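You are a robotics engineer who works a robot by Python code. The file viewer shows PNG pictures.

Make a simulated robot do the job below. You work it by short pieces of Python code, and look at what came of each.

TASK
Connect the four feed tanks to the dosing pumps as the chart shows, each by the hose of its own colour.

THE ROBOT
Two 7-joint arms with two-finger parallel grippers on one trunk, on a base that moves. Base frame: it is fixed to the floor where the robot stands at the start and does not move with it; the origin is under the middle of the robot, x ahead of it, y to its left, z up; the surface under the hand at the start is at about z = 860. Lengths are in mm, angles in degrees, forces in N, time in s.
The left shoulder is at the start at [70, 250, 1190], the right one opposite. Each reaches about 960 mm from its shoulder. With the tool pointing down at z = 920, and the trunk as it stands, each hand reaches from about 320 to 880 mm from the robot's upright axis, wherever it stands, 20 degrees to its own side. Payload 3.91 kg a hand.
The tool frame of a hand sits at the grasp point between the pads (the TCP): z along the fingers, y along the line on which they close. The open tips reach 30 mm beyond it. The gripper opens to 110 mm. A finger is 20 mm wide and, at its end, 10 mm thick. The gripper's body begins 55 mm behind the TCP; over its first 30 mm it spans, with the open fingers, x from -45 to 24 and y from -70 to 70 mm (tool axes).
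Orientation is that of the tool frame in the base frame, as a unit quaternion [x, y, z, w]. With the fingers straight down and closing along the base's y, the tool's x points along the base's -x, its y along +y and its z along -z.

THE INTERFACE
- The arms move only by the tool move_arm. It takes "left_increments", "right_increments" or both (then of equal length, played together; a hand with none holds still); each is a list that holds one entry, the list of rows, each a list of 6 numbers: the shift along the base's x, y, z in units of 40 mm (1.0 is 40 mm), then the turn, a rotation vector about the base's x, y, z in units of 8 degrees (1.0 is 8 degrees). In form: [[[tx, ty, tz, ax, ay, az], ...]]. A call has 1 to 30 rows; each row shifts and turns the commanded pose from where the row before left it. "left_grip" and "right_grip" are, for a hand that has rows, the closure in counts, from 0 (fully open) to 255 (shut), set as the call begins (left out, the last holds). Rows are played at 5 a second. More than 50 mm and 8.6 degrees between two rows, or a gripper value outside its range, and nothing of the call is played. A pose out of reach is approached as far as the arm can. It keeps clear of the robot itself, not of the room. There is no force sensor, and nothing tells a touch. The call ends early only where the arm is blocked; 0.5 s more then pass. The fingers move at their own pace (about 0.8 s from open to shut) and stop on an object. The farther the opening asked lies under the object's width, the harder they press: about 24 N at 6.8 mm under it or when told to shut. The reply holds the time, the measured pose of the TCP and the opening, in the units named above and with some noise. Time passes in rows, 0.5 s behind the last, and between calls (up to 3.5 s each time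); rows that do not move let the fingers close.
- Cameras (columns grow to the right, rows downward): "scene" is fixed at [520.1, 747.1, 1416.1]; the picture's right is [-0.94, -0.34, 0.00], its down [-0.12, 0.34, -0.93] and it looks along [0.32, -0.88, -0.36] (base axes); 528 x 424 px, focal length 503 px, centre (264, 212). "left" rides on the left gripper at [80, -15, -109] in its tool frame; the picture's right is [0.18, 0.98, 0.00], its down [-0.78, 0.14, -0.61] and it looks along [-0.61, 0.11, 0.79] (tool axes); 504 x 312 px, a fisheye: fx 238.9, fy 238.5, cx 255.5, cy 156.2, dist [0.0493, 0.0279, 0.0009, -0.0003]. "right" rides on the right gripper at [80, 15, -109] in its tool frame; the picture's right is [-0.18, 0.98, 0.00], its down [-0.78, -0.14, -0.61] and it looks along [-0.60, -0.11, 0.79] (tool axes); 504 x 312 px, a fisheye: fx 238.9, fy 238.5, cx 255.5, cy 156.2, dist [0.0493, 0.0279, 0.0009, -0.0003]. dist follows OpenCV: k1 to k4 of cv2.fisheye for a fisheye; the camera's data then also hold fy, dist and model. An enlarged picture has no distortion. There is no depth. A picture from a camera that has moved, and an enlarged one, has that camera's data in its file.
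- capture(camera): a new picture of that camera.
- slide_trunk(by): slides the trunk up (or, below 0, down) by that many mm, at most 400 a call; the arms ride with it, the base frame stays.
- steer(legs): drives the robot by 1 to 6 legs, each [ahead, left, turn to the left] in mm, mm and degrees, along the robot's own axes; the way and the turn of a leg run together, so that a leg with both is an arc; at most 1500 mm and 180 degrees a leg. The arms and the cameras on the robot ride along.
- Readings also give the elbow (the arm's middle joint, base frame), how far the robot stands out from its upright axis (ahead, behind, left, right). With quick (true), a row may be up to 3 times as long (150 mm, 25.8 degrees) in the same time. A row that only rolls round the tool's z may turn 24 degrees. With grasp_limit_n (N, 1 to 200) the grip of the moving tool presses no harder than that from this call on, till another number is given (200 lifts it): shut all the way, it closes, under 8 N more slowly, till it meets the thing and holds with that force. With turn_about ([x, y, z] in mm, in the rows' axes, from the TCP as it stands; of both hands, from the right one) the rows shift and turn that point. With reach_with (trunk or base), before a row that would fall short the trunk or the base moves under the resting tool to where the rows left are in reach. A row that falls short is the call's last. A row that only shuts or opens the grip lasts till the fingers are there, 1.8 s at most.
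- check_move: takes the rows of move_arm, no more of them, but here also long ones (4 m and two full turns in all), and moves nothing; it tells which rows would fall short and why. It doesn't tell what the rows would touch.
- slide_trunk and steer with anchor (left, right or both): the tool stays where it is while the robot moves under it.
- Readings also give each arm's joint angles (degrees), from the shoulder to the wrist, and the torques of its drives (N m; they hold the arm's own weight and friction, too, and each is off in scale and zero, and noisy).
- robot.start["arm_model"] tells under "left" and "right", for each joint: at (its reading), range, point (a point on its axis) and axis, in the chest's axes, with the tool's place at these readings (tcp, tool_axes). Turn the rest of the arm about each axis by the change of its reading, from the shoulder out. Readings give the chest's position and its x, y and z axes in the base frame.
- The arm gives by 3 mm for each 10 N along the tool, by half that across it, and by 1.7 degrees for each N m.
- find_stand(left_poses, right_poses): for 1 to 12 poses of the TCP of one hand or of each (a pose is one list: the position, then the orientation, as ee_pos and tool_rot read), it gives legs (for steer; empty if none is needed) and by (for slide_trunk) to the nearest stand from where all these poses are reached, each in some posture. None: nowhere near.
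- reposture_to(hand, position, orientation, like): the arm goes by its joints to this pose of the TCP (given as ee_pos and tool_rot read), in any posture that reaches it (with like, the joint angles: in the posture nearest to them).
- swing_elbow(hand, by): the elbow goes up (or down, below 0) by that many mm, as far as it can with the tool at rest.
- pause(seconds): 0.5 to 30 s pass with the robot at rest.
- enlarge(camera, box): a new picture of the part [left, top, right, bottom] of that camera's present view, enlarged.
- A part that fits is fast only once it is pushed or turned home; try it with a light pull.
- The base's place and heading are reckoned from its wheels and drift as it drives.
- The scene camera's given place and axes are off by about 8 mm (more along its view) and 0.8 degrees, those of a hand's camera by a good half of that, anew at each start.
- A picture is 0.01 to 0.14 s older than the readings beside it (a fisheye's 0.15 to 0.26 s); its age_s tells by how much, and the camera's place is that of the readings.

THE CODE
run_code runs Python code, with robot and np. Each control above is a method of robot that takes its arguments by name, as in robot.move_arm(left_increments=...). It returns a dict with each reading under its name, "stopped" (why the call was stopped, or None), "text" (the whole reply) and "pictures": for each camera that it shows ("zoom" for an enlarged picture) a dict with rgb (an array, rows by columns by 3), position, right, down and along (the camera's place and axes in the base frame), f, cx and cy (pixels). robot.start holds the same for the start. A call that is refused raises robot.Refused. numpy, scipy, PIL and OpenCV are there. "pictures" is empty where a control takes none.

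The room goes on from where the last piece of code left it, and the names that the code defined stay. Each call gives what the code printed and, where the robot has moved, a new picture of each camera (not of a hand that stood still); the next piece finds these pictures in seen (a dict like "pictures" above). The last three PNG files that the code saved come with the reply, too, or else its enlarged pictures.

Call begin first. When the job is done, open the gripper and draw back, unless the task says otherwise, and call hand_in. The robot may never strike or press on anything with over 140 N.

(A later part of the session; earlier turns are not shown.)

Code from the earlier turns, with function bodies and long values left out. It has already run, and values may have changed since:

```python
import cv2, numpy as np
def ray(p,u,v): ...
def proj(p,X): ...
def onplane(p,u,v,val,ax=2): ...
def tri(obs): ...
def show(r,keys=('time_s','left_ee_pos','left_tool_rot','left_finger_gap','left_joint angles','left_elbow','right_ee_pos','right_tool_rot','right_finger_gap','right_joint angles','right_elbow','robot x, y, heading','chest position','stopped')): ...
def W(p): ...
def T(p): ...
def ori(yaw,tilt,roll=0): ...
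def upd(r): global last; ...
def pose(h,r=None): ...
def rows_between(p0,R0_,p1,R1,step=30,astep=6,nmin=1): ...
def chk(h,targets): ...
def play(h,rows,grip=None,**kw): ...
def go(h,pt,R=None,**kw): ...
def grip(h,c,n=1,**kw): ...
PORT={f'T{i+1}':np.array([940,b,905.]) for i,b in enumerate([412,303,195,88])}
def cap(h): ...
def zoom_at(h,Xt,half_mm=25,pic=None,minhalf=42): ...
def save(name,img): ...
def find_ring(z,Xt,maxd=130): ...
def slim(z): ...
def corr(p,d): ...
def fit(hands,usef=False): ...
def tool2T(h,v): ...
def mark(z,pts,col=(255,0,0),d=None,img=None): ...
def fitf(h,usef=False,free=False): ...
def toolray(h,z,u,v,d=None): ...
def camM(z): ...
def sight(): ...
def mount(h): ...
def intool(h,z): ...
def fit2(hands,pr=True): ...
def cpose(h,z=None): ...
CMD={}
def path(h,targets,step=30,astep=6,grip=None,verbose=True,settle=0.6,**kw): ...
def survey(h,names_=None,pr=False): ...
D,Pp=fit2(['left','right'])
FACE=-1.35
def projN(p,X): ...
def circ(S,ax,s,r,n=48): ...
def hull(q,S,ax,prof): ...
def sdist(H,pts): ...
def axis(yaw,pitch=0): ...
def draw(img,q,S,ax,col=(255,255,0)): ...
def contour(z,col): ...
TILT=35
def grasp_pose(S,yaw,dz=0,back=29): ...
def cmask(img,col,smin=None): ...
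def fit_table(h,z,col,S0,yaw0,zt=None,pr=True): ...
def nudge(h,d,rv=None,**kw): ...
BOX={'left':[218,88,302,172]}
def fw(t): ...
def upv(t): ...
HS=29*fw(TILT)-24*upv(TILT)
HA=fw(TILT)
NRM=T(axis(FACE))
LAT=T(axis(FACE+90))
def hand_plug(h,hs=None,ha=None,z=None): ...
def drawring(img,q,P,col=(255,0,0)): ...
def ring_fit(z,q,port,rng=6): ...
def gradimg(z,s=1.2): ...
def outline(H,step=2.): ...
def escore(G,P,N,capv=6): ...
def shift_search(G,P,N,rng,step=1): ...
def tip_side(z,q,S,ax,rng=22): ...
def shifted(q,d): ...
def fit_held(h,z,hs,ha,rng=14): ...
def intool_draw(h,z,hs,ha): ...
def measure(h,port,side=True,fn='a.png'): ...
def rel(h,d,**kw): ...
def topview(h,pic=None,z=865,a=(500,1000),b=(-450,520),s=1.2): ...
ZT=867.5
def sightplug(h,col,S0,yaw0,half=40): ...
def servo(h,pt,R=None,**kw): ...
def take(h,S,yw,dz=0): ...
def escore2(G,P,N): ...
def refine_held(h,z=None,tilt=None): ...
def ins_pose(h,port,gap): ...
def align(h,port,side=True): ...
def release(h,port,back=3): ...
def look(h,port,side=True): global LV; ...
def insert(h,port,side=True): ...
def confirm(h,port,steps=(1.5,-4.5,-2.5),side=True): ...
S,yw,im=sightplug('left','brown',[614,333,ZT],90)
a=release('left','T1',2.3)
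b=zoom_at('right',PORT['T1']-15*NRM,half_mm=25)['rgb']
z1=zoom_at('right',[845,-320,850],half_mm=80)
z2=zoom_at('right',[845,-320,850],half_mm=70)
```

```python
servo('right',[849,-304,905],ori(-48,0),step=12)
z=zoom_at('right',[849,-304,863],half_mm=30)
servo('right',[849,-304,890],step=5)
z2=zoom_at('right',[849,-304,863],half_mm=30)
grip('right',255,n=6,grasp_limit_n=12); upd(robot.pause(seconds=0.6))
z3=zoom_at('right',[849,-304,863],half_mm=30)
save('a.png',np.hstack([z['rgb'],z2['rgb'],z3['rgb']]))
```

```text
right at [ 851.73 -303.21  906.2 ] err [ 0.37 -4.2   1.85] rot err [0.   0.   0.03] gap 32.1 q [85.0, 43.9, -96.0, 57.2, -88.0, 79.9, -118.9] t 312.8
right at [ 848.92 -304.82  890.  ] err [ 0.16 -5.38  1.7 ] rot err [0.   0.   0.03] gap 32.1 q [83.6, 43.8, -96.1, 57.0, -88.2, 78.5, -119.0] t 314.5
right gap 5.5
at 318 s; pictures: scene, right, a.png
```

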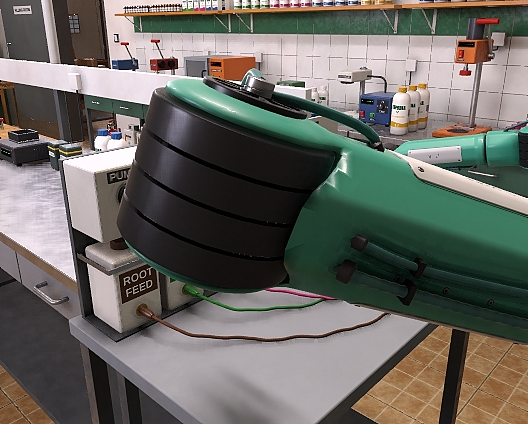

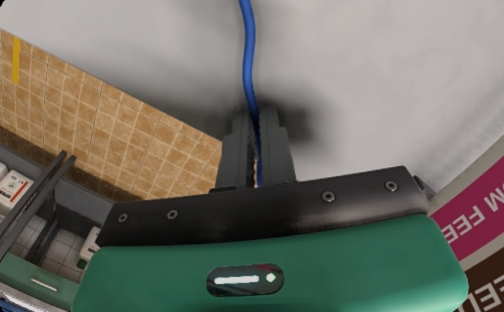

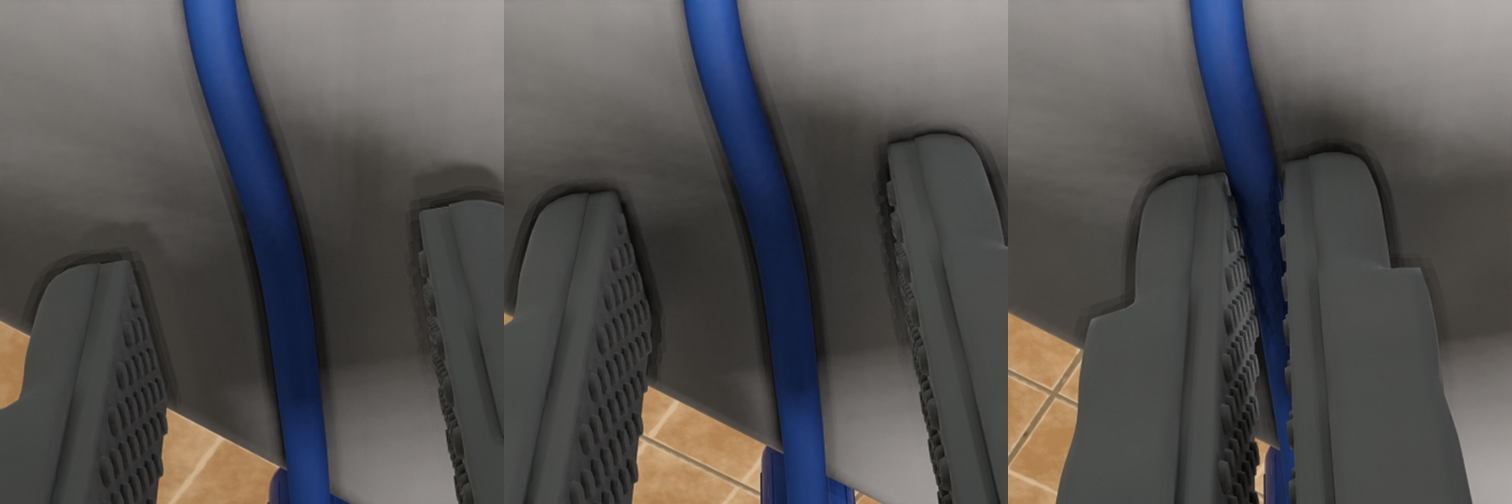

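```python
nudge('right',[0,0,50],step=10); nudge('right',[-10,20,60],step=10)
go('left',[720,330,1100],ori(-45,35))
z=zoom_at('left',[860,-300,920],half_mm=120); zr=zoom_at('right',[870,-320,900],half_mm=80)
save('a.png',np.hstack([z['rgb'],zr['rgb']]))
```

```text
right at [ 848.61 -304.83  939.  ] err [-0.15 -5.39  0.7 ] rot err [0.05 0.22 0.03] gap 5.5 q [87.5, 44.9, -95.1, 58.8, -87.9, 83.1, -118.4] t 319.7
right at [ 839.01 -285.7   999.8 ] err [ 0.25 -6.26  1.5 ] rot err [0.05 0.22 0.03] gap 5.5 q [92.5, 46.3, -94.9, 64.5, -87.0, 87.9, -114.2] t 322.2
left at [ 721.89  330.56 1101.3 ] err [1.89 0.56 1.3 ] rot err [-0.47 -0.1   0.17] gap 38.7 q [114.4, 53.7, -110.2, 113.8, -86.2, 49.6, -164.0] t 325.2
at 325 s; pictures: scene, right, left, a.png
```

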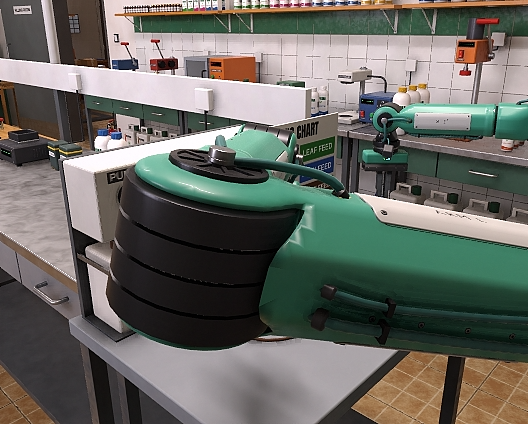

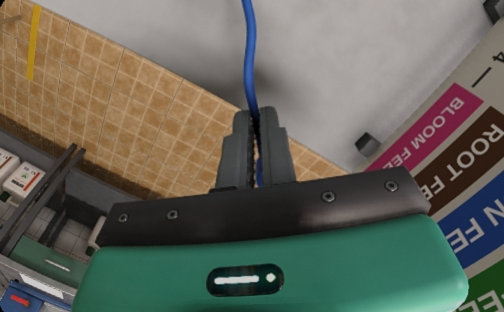

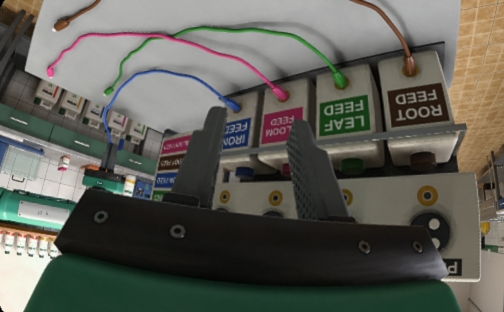

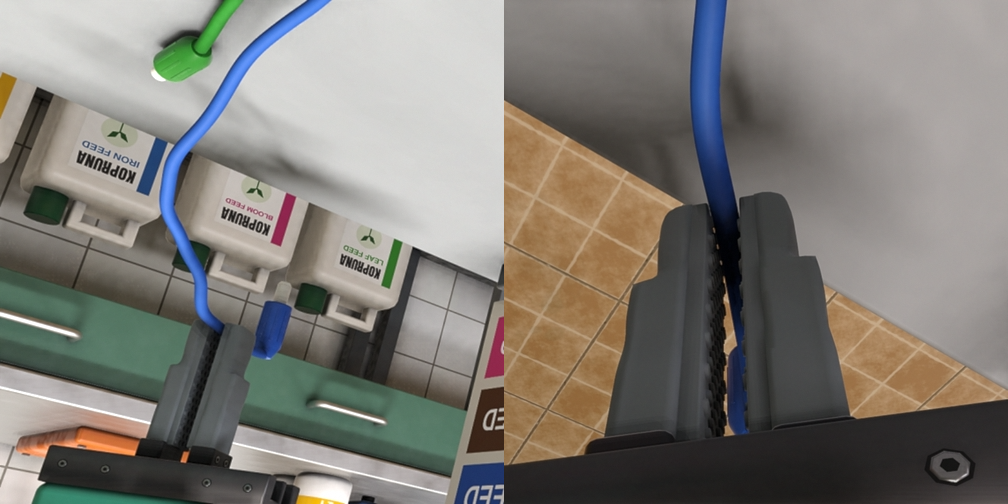

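```python
off=np.array([0,5,-1.5])
path('right',[(np.array([860,-225,990])+off,None),(np.array([862,-228,948])+off,None)],step=12)
z1=zoom_at('left',[870,-250,900],half_mm=120)
path('right',[(np.array([840,-204,915])+off,None),(np.array([820,-182,895])+off,None)],step=8)
z2=zoom_at('left',[860,-230,880],half_mm=120)
save('a.png',np.hstack([z1['rgb'],z2['rgb']]))
```

```text
right at [ 863.51 -228.42  946.3 ] err [ 1.51 -5.42 -0.2 ] rot err [0.05 0.22 0.03] gap 5.5 q [87.8, 39.3, -94.9, 60.7, -88.3, 83.6, -110.9] t 328.6
right at [ 820.69 -182.73  894.9 ] err [ 0.69 -5.73  1.4 ] rot err [0.05 0.22 0.03] gap 5.5 q [85.6, 41.7, -98.7, 73.2, -89.8, 77.9, -100.5] t 332.0
at 332 s; pictures: scene, right, a.png
```

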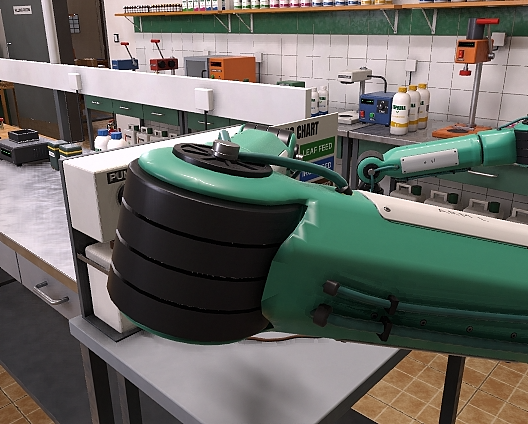

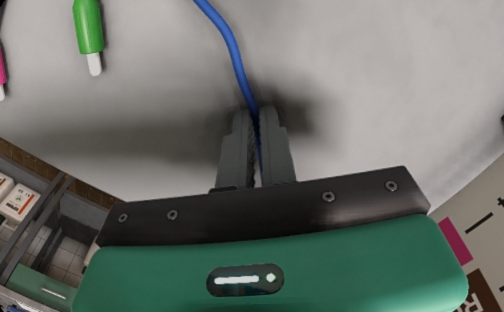

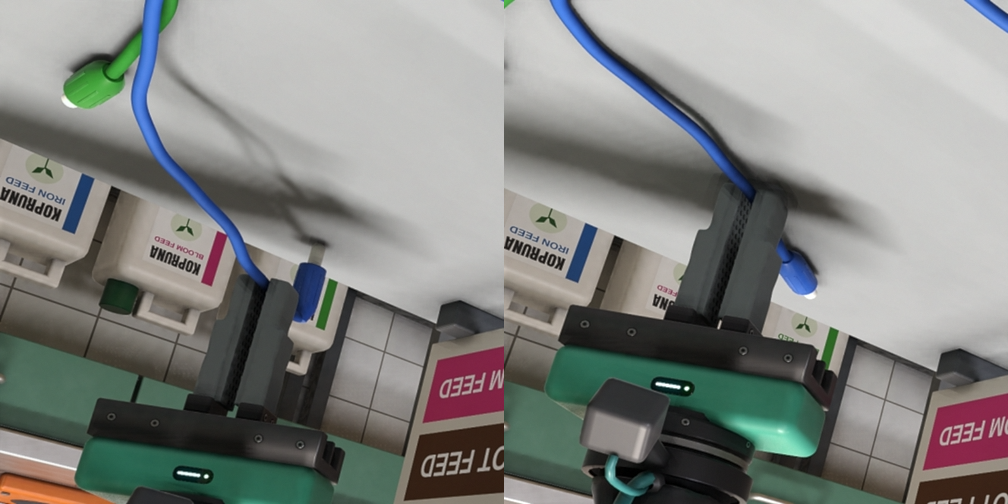

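```python
grip('right',190,n=3,grasp_limit_n=200); upd(robot.pause(seconds=0.5))
nudge('right',[0,0,50],step=12)
go('right',[850,-240,990],ori(-10,0),grip=150)
save('b.png',cv2.resize(cap('right')['rgb'],None,fx=2,fy=2))
S,yw,im=sightplug('right','blue',[888,-263,ZT],-50,half=50)
save('a.png',im)
```

```text
right gap 28.6
right at [ 819.6  -181.54  945.8 ] err [-0.4  -4.54  2.3 ] rot err [-0.06  0.25 -0.06] gap 28.6 q [89.4, 42.6, -97.1, 74.9, -88.4, 82.6, -100.1] t 335.4
!! not reached [ 852.77 -247.32  991.8 ] [ 850. -240.  990.] None
Traceback (most recent call last):
  File "code58", line 4, in <module>
    go('right',[850,-240,990],ori(-10,0),grip=150)
    ~~^^^^^^^^^^^^^^^^^^^^^^^^^^^^^^^^^^^^^^^^^^^^
  File "code6", line 20, in go
    def go(h,pt,R=None,**kw): return path(h,[(pt,R)],**kw)
                                     ~~~~^^^^^^^^^^^^^^^^^
  File "code18", line 16, in path
    CMD.pop(h,None); print('!! not reached',T(p1),T(p),bad); raise RuntimeError('not reached')
                                                             ^^^^^^^^^^^^^^^^^^^^^^^^^^^^^^^^^
RuntimeError: not reached
at 338 s; pictures: scene, right
```

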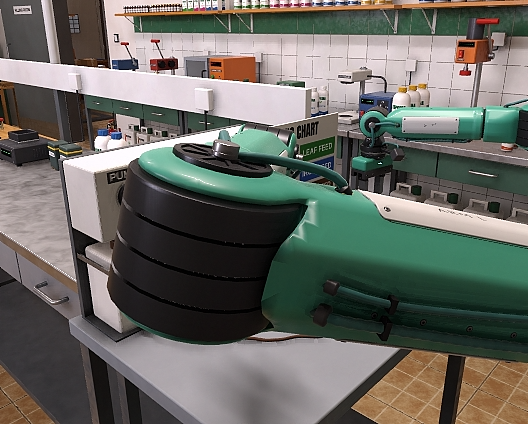

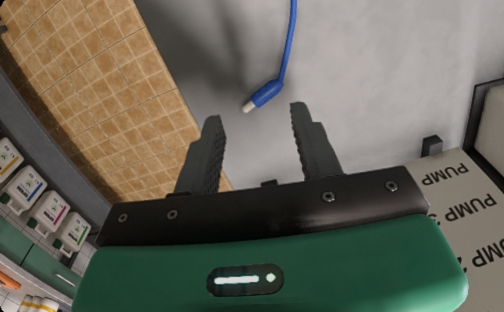

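```python
CMD['right']=(W([850,-245,991.3]),ori(-10,0))
pr=corr(cap('right'),D['right']); tip=T(onplane(pr,245,110,ZT)); rear=T(onplane(pr,280,84,ZT)); print(tip,rear)
d=tip-rear; yw=np.degrees(np.arctan2(d[1],d[0]))
S,yw,im=sightplug('right','blue',tip-16*d/np.linalg.norm(d),yw,half=40)
pg,Rg=grasp_pose(S,yw)
p,R=PORT['P2']-60*NRM+[-29,0,24],ori(FACE,TILT)
print(chk('right',[(pg+[0,0,70],Rg),(pg,Rg),([800,-100,1020],ori(-40,TILT)),([780,150,1110],ori(0,TILT)),(p,R),(p+70*NRM,R)]))
save('a.png',im)
```

```text
[ 882.17 -272.25  867.5 ] [ 866.59 -227.16  867.5 ]
blue shoulder [ 876.89 -258.83  867.5 ] yaw -69.6 n 423 mean -0.32 rms 1.16
every row is in reach
at 338 s; pictures: scene, a.png
```

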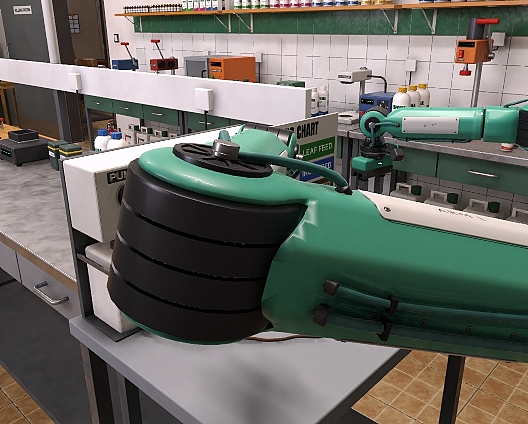

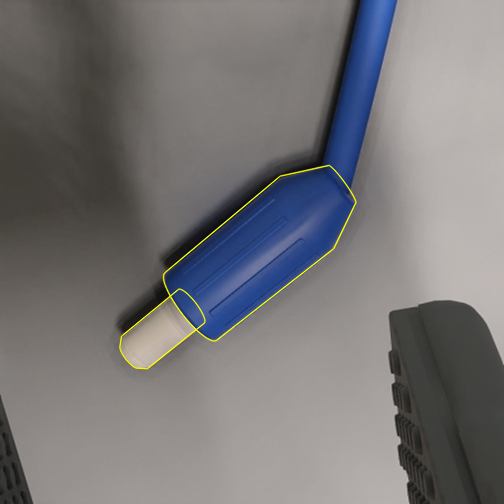

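```python
pr=cap('right'); print(proj(corr(intool('right',pr),D['right']),HS-10*HA), proj(corr(intool('left',cap('left')),D['left']),HS-10*HA))
uv=proj(corr(intool('right',pr),D['right']),HS-10*HA); BOX['right']=[int(uv[0])-42,int(uv[1])-42,int(uv[0])+42,int(uv[1])+42]
path('right',[(pg+[0,0,70],Rg),(pg+[0,0,25],Rg)],step=20)
take('right',S,yw,dz=-0.5)
```

```text
[257.26 123.53] [257.65 129.23]
right at [ 866.98 -232.98  914.3 ] err [ 0.18 -1.34 -2.2 ] rot err [-0.31  0.17 -0.14] gap 45.5 q [89.8, 35.3, -107.6, 71.8, -118.4, 84.7, -68.1] t 342.0
right at [ 867.02 -231.14  901.2 ] err [-0.15 -1.73 -1.4 ] rot err [-0.31  0.17 -0.14] gap 45.5 q [88.6, 34.6, -107.8, 70.8, -118.8, 83.8, -67.6] t 343.5
right at [ 868.43 -230.06  892.5 ] err [ 1.39  0.28 -0.5 ] rot err [-0.31  0.17 -0.14] gap 45.5 q [87.8, 34.3, -107.9, 70.0, -119.1, 83.0, -67.4] t 345.4
at grasp, off by [1.36 0.88 0.65]
right gap 14.4
right at [ 867.59 -232.63  922.9 ] err [ 0.56 -2.29 -0.1 ] rot err [ 0.07  0.12 -0.17] gap 14.4 q [90.4, 35.5, -107.1, 71.8, -118.1, 85.1, -68.6] t 348.8
held shift px -2.0 -6.0 mm [ 0.45 -0.15  0.65]
held at 28.999999999999996 -0.14657977468262354 -24.788143695896576
at 349 s; pictures: scene, right, a.png
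```

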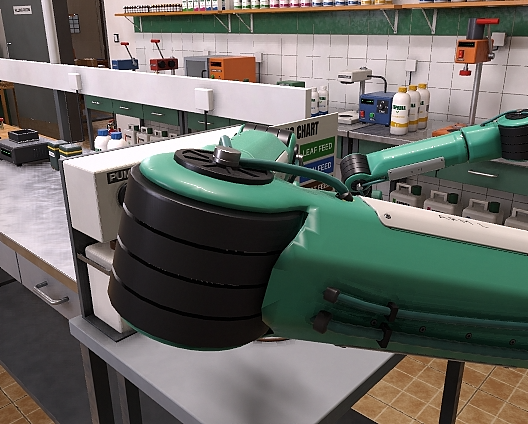

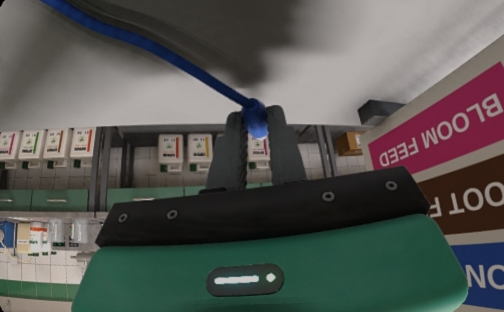

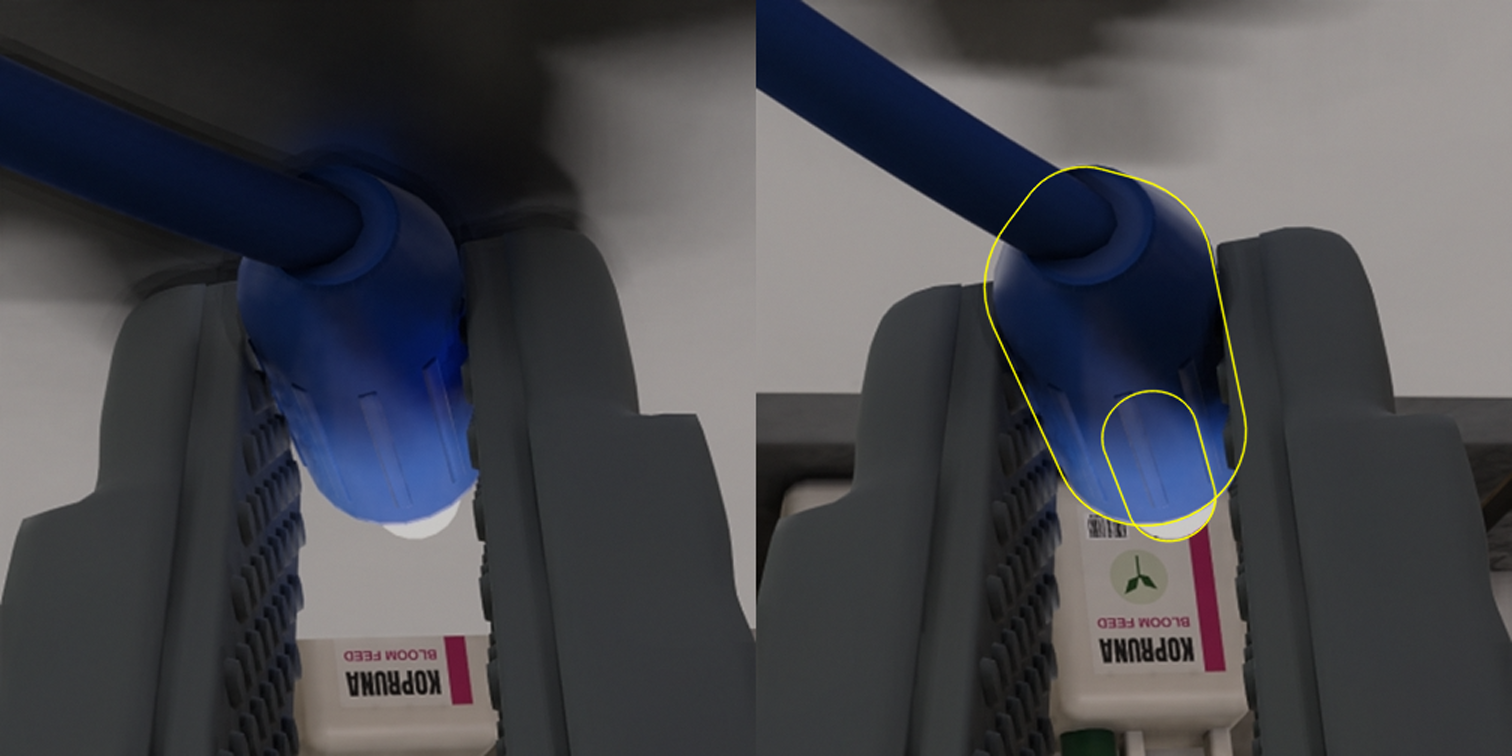

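```python
tl=[([800,560,1180],ori(-18,35))]
print(chk('left',tl))
p,R=ins_pose('right','P2',62)
tr=[([820,-230,1020],ori(-65,TILT)),([690,-200,1130],ori(-50,TILT)),([620,60,1200],ori(-10,TILT)),([720,290,1190],ori(5,TILT)),(p+[0,0,4],R)]
print(chk('right',tr))
path('left',tl,grip=255)
path('right',tr[:3],step=18,astep=5)
```

```text
every row is in reach
every row is in reach
left at [ 802.27  563.43 1178.7 ] err [ 2.27  3.43 -1.3 ] rot err [ 0.03 -0.06  0.05] gap 0.0 q [121.7, 63.9, -110.8, 92.8, -82.4, 62.6, -169.4] t 352.3
right at [ 620.79   58.45 1200.6 ] err [ 0.79 -1.55  0.6 ] rot err [-0.1   0.33 -0.03] gap 14.4 q [115.4, 31.1, -87.7, 122.8, -97.7, 97.9, -80.5] t 361.1
at 361 s; pictures: scene, right, left
```

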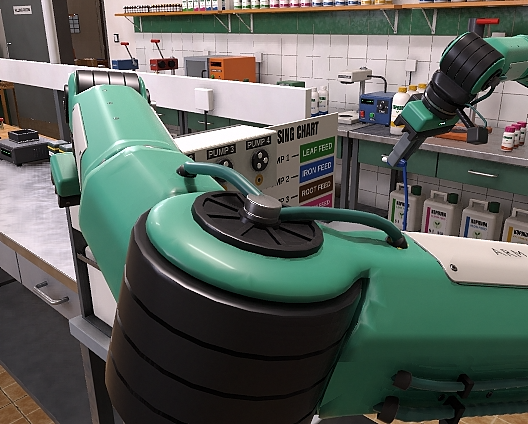

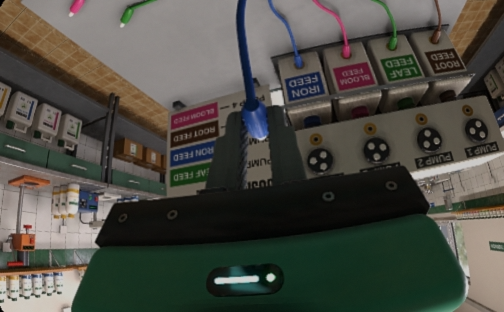

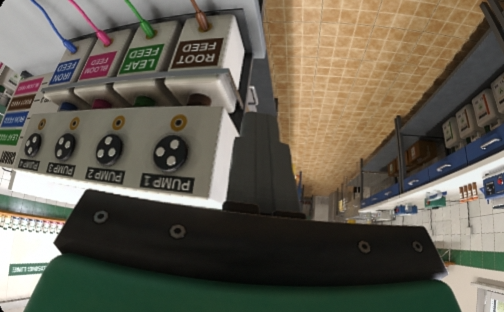

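```python
path('right',tr[3:],step=15,astep=5)
save('b.png',cv2.resize(refine_held('right'),None,fx=1.5,fy=1.5,interpolation=cv2.INTER_CUBIC))
p2,R2=ins_pose('right','P2',62); go('right',p2+[0,0,4],R2)
m=measure('right','P2')
```

```text
right at [ 861.96  309.99 1116.5 ] err [-0.74 -0.54  0.4 ] rot err [-0.22  0.2  -0.08] gap 14.4 q [102.1, -9.8, -96.0, 55.3, -108.2, 76.6, -110.4] t 368.1
refine [ 0.34  0.34 -0.57 -1.12] -> held fwd 29.0 side 0.02 up -24.8 yaw -0.6 pitch -1.1
right at [ 859.75  308.5  1116.  ] err [-2.47 -1.59  0.48] rot err [ 0.07  0.29 -0.13] gap 14.4 q [102.1, -9.2, -96.3, 56.7, -109.1, 75.8, -109.6] t 369.3
own view: tip - port (in, left, up) [-47.49  -1.3    3.97] n 309 axis [ 1.   -0.03 -0.01]
both views: [-45.32  -1.45   3.16] resid px [array([0. , 0.3]), array([ 0. , -0.1])] n 202
at 369 s; pictures: scene, right, b.png, a.png
```

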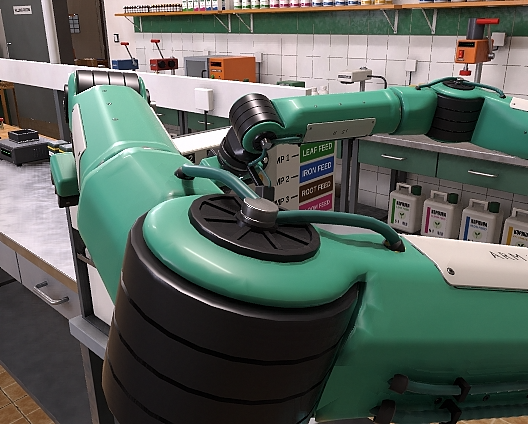

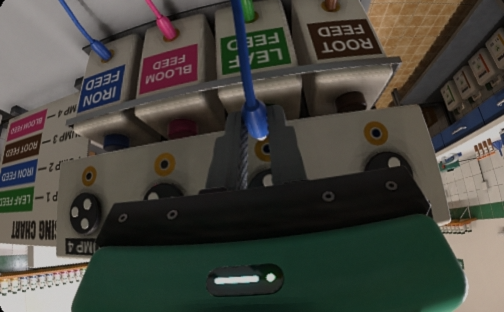

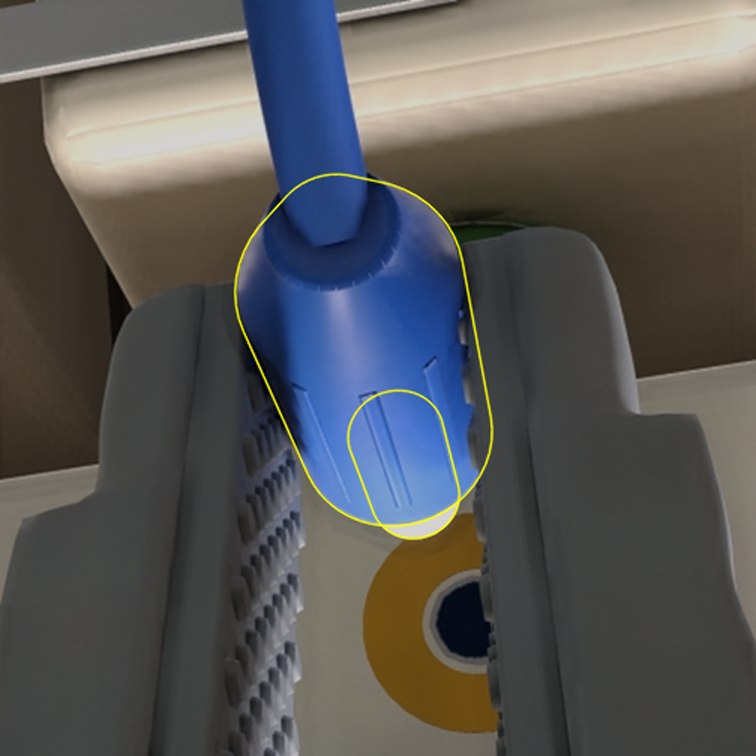

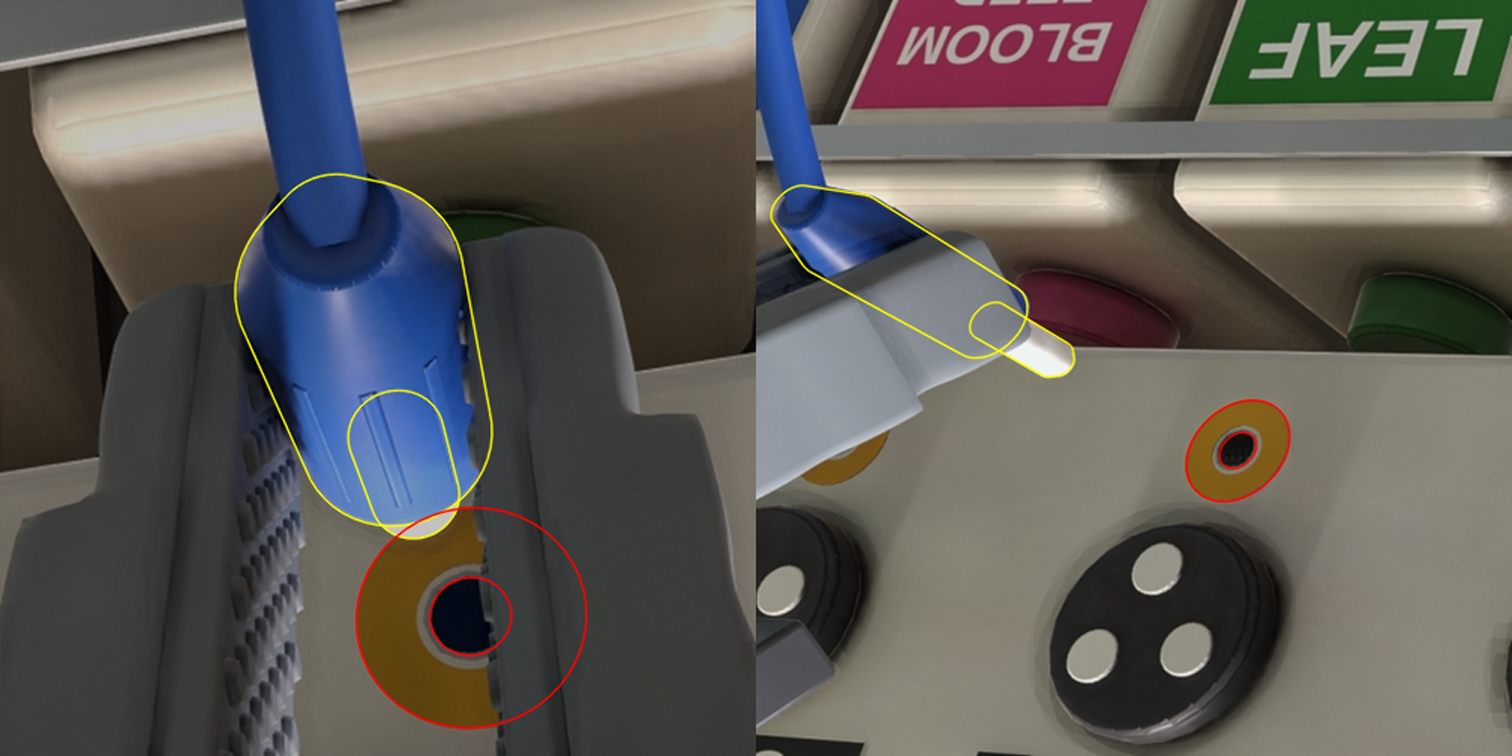

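```python
zs=zoom_at('left',PORT['P2']+[-10,0,30],half_mm=30); qs=corr(zs,D['left']); Cs,_=ring_fit(zs,qs,'P2')
img=zs['rgb'].copy()
hsv=cv2.cvtColor(img,cv2.COLOR_RGB2HSV); m_=((hsv[...,2]>110)).astype(np.uint8)
dark=(hsv[...,2]<60).astype(np.uint8); n,lab,st,ce=cv2.connectedComponentsWithStats(1-dark)
pins=[ce[i] for i in range(n) if 500<st[i,4]<1600 and 0.7<st[i,2]/st[i,3]<1.4]; print(pins)
c0=proj(qs,W(Cs+[-12,0,42])); pins=sorted(pins,key=lambda q:np.linalg.norm(q-c0))[:3]; cen=np.mean(pins,0)
o=T(qs['position']); d=T(ray(qs,*cen)); X=o+d*((Cs-o)@LAT)/(d@LAT); print('pin-face centre rel. port',(X-Cs)@NRM,(X-Cs)[2])
for dep,col in ((0,(0,255,0)),((X-Cs)@NRM+1.5,(255,0,0))):
    cv2.polylines(img,[np.round(projN(qs,circ(W(Cs+[0,0,(X-Cs)[2]]),axis(FACE),dep,24))*16).astype(np.int32)],True,col,1,cv2.LINE_AA,4)
save('a.png',cv2.resize(img,None,fx=1.5,fy=1.5))
```

```text
[array([254.19, 277.48]), array([274.19, 333.36]), array([209.2, 337.8]), array([ 15.  , 428.26]), array([146.89, 435.82]), array([192.56, 444.12]), array([231.35, 443.62]), array([273.5 , 445.88]), array([311.46, 453.92])]
pin-face centre rel. port -8.544591061685914 46.53392103452893
at 369 s; pictures: a.png
```

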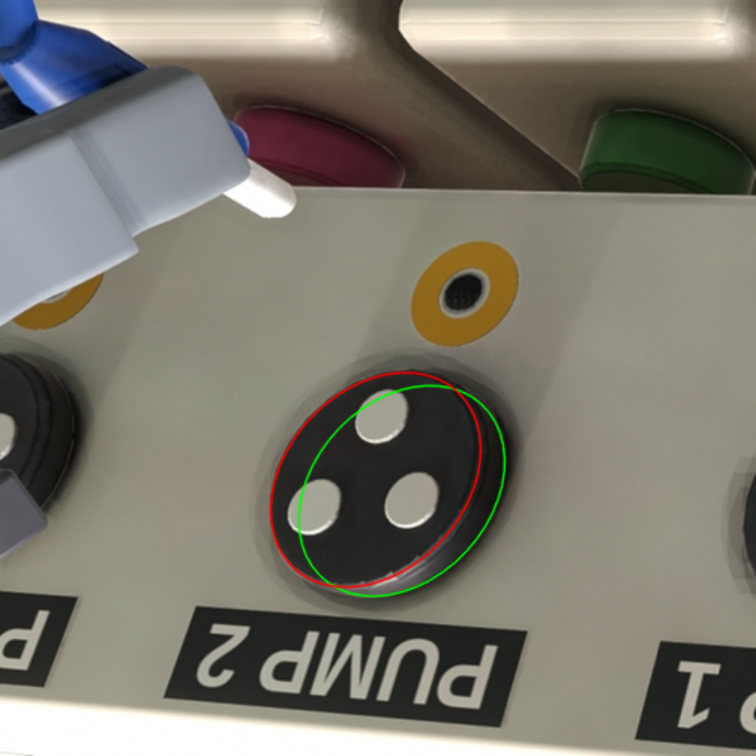

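```python
insert('right','P2')
```

```text
own view: tip - port (in, left, up) [-47.49  -1.31   3.97] n 309 axis [ 1.   -0.03 -0.01]
both views: [-44.94  -1.49   3.15] resid px [array([0. , 1.2]), array([ 0.1, -0.5])] n 192
own view: tip - port (in, left, up) [-11.73   0.74   0.88] n 258 axis [ 1.   -0.03 -0.  ]
both views: [-9.09  0.55 -0.02] resid px [array([0. , 0.8]), array([ 0. , -0.4])] n 237
own view: tip - port (in, left, up) [-5.83  0.57  0.86] n 239 axis [ 1.   -0.03 -0.  ]
both views: [-2.95  0.35 -0.  ] resid px [array([0.1, 1.7]), array([ 0.1, -0.7])] n 242
right at [ 910.61  307.99 1112.3 ] err [-1.09 -1.7  -0.1 ] rot err [-0.47  0.42 -0.43] gap 14.4 q [100.0, -15.4, -96.1, 39.4, -107.8, 72.4, -120.3] t 374.8
  own: in,left,up [2.06 0.21 0.68] n 217 tq [38.01, 1.13, 6.79, -0.98, -1.0, -1.19, -0.11] gap 14.4
at 375 s; pictures: scene, right, b.png, a.png
```

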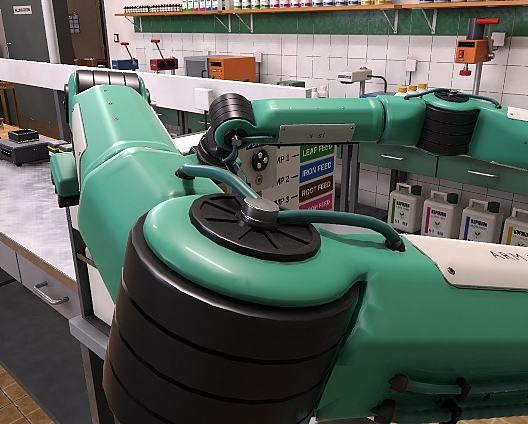

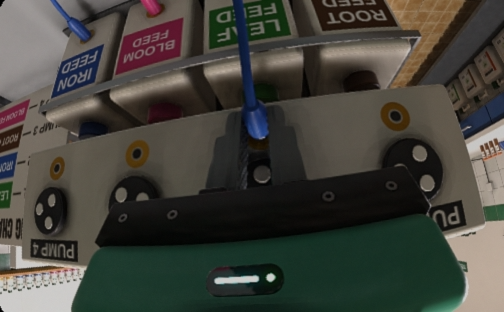

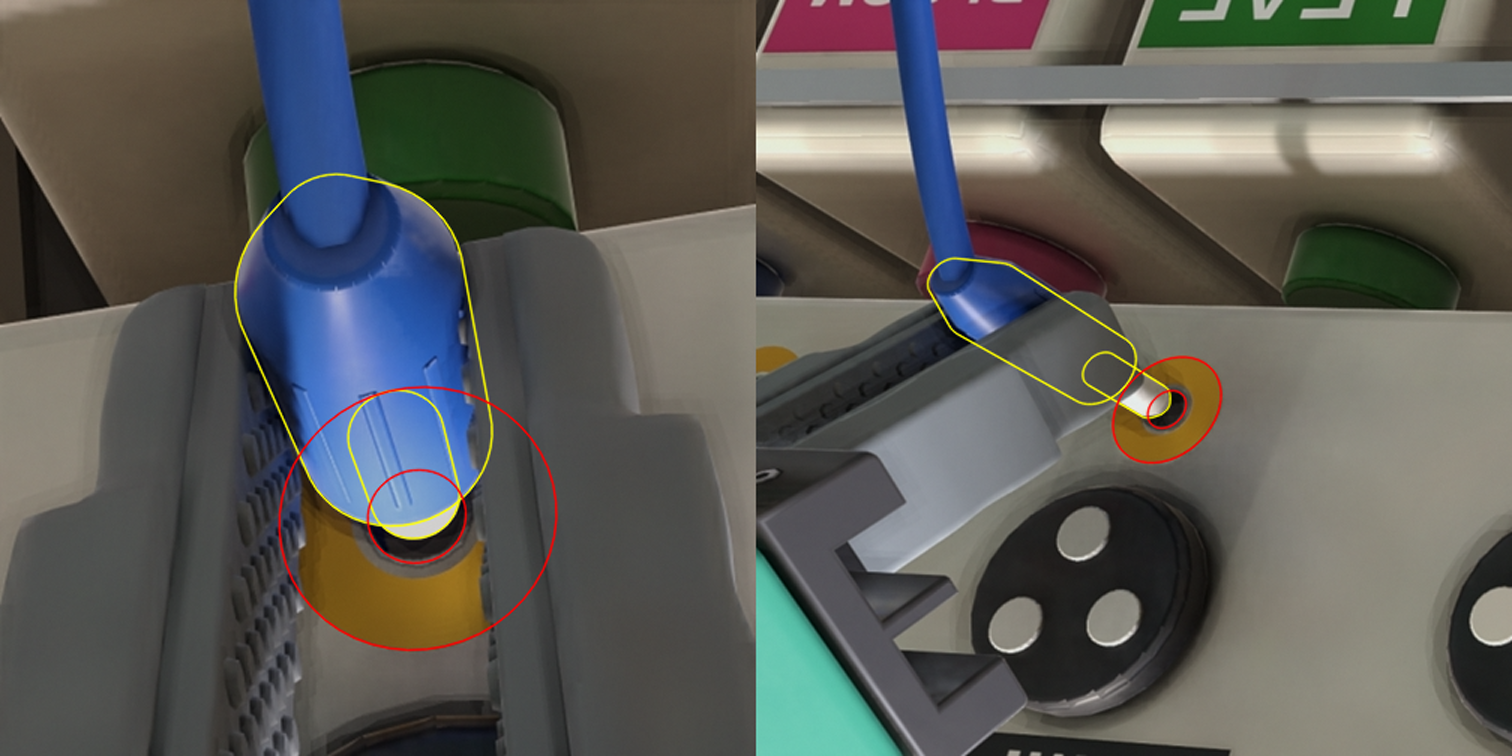

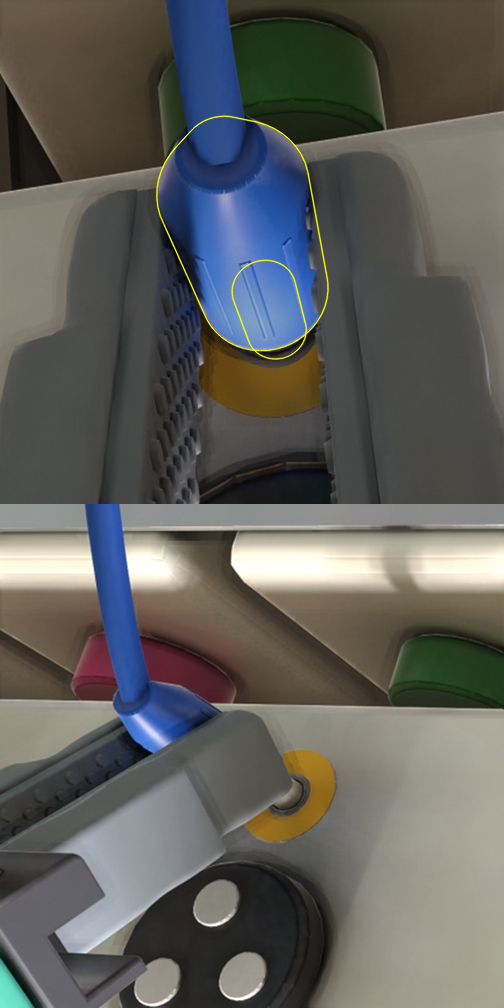

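```python
ims=[]
for d in (8,3.5,3):
    rel('right',[d,0,0],step=2); ims.append(look('right','P2'))
save('a.png',np.hstack(ims))
```

```text
right at [ 916.71  310.23 1111.7 ] err [-2.99  0.73 -0.7 ] rot err [-0.28  0.6  -0.35] gap 14.4 q [99.6, -16.7, -95.9, 36.0, -107.2, 71.8, -122.6] t 376.8
  own: in,left,up [7.58 0.35 1.02] n 130 tq [38.13, 2.64, 5.53, -2.09, -1.67, -1.96, -0.12] gap 14.4
right at [ 920.17  309.3  1111.8 ] err [-3.03 -0.11 -0.6 ] rot err [-0.34  0.7  -0.25] gap 14.4 q [99.4, -17.4, -95.8, 34.1, -107.0, 71.6, -123.8] t 378.2
  own: in,left,up [12.67  0.2   0.5 ] n 128 tq [38.87, 3.46, 5.39, -2.01, -1.88, -2.18, -0.1] gap 14.4
right at [ 922.2   308.48 1112.9 ] err [-3.99 -0.87  0.5 ] rot err [-0.4   1.05 -0.25] gap 14.4 q [99.3, -17.9, -95.6, 32.7, -106.7, 71.5, -124.9] t 379.4
  own: in,left,up [14.63  0.21  0.58] n 129 tq [41.18, 4.11, 5.13, -2.7, -2.38, -2.68, -0.12] gap 14.4
at 379 s; pictures: scene, right, a.png
```

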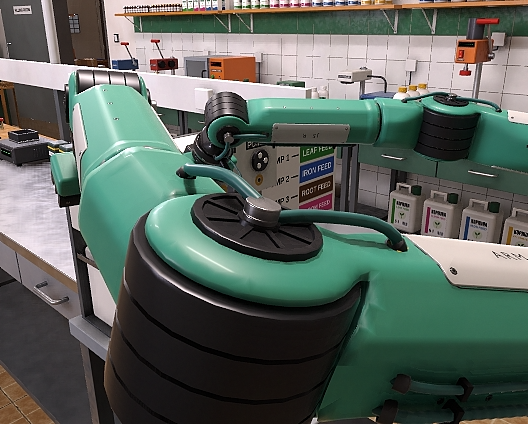

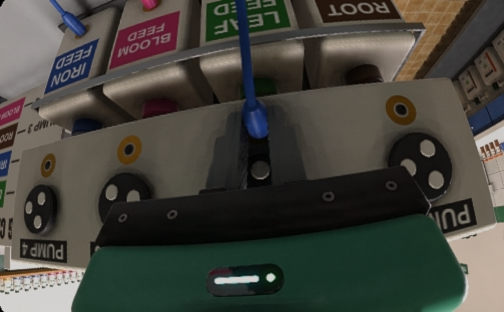

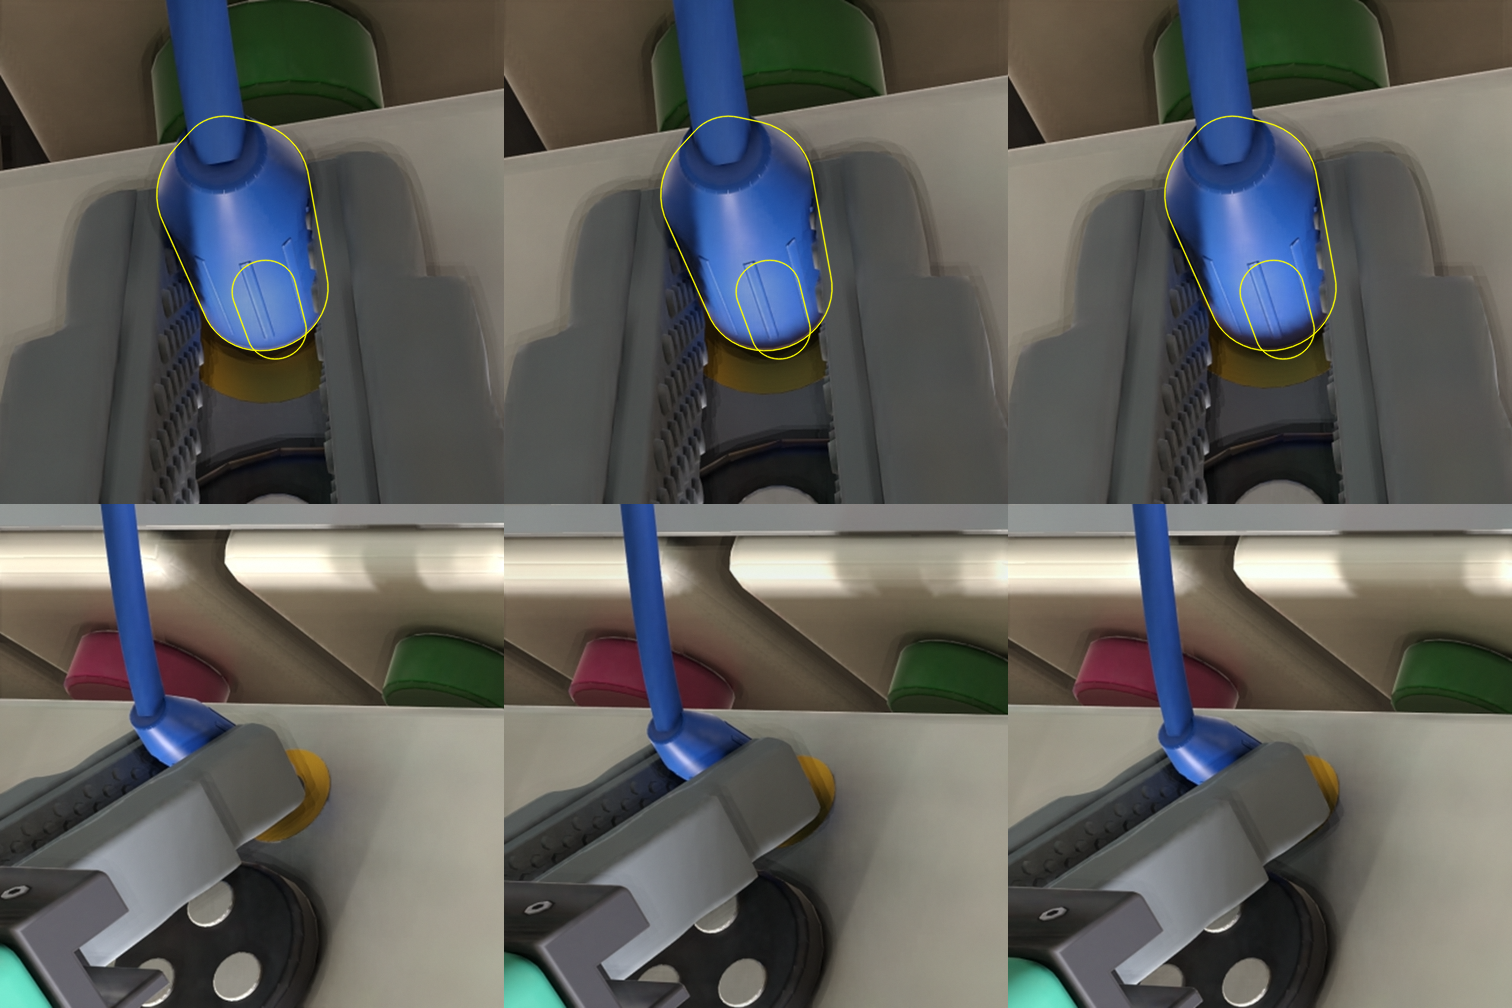

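```python
confirm('right','P2',steps=(1.2,-5,-3))
```

```text
right at [ 922.2   308.48 1112.9 ] err [-5.19 -0.84  0.5 ] rot err [-0.38  0.95 -0.24] gap 14.4 q [99.2, -18.0, -95.6, 32.3, -106.7, 71.4, -125.1] t 380.4
  own: in,left,up [14.65  0.2   0.57] n 129 tq [39.48, 4.31, 4.78, -2.68, -2.47, -2.87, -0.08] gap 14.4
right at [ 921.89  308.46 1112.4 ] err [-0.51 -0.97  0.  ] rot err [-0.26  0.23 -0.24] gap 14.4 q [99.4, -17.1, -95.9, 34.6, -107.3, 71.2, -123.4] t 382.0
  own: in,left,up [14.13  0.22  0.73] n 129 tq [35.78, 1.97, 5.25, -0.93, -0.74, -0.69, -0.09] gap 14.4
right at [ 922.07  309.39 1110.3 ] err [ 2.67 -0.12 -2.1 ] rot err [-0.32 -0.26 -0.16] gap 14.4 q [99.6, -16.3, -96.2, 36.4, -107.8, 70.9, -122.3] t 383.2
  own: in,left,up [13.77  0.23  0.82] n 128 tq [33.49, 1.84, 5.05, -0.17, 0.07, 0.92, 0.0] gap 14.4
at 383 s; pictures: scene, a.png
```

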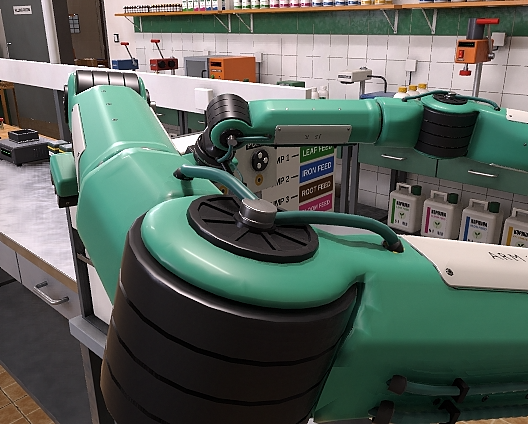

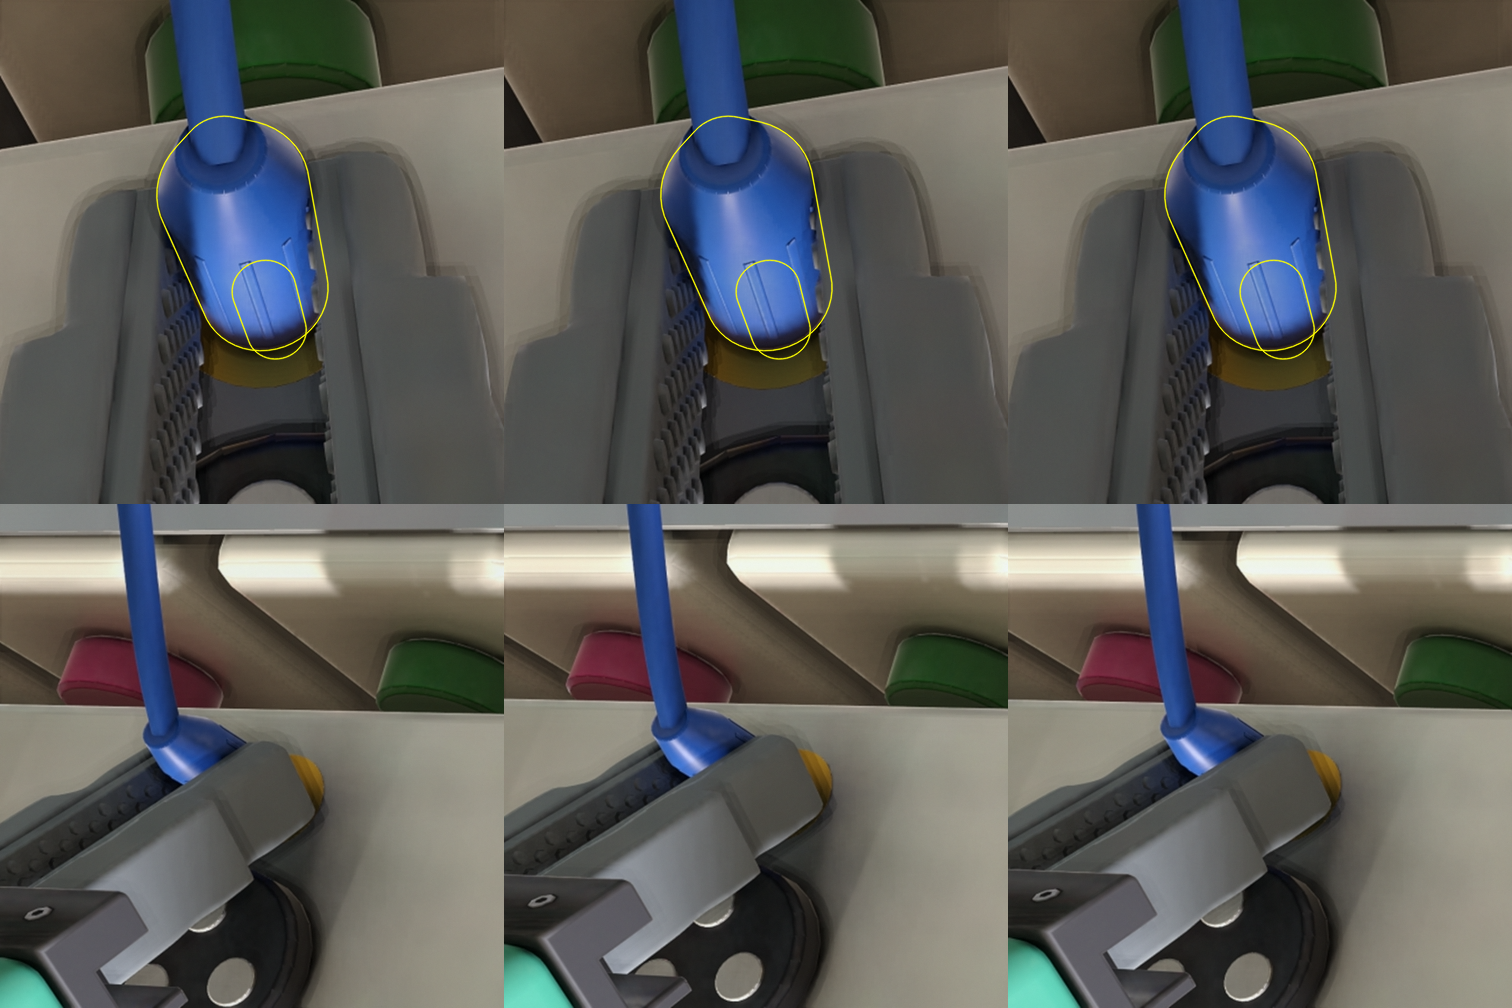

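```python
def release(h,port,back=3):
    rel(h,[back+1.5,0,0],step=2,verbose=False); rel(h,[-1.5,0,0],step=2,verbose=False)
    grip(h,165,n=2); upd(robot.pause(seconds=0.5))
    rel(h,[-25,0,22],step=8,verbose=False); rel(h,[-60,0,50],step=20)
    return zoom_at(h,PORT[port]-15*NRM,half_mm=25)['rgb']
a=release('right','P2',2.8); b=zoom_at('left',PORT['P2']-15*NRM,half_mm=25)['rgb']
go('right',[640,20,1160],ori(5,-3),grip=255)
save('b.png',np.hstack([a,b])); save('a.png',topview('right'))
```

```text
right gap 38.3
right at [ 838.1   309.93 1182.4 ] err [ 0.87 -1.51 -2.  ] rot err [-0.05 -0.1  -0.31] gap 38.3 q [108.0, -8.6, -93.6, 59.0, -105.6, 80.5, -109.7] t 390.9
right at [ 638.94   17.01 1158.9 ] err [-1.06 -2.99 -1.1 ] rot err [-0.19 -0.04 -0.32] gap 0.0 q [104.3, 35.5, -83.3, 105.2, -72.1, 102.4, -112.5] t 394.5
at 395 s; pictures: scene, right, b.png, a.png
```

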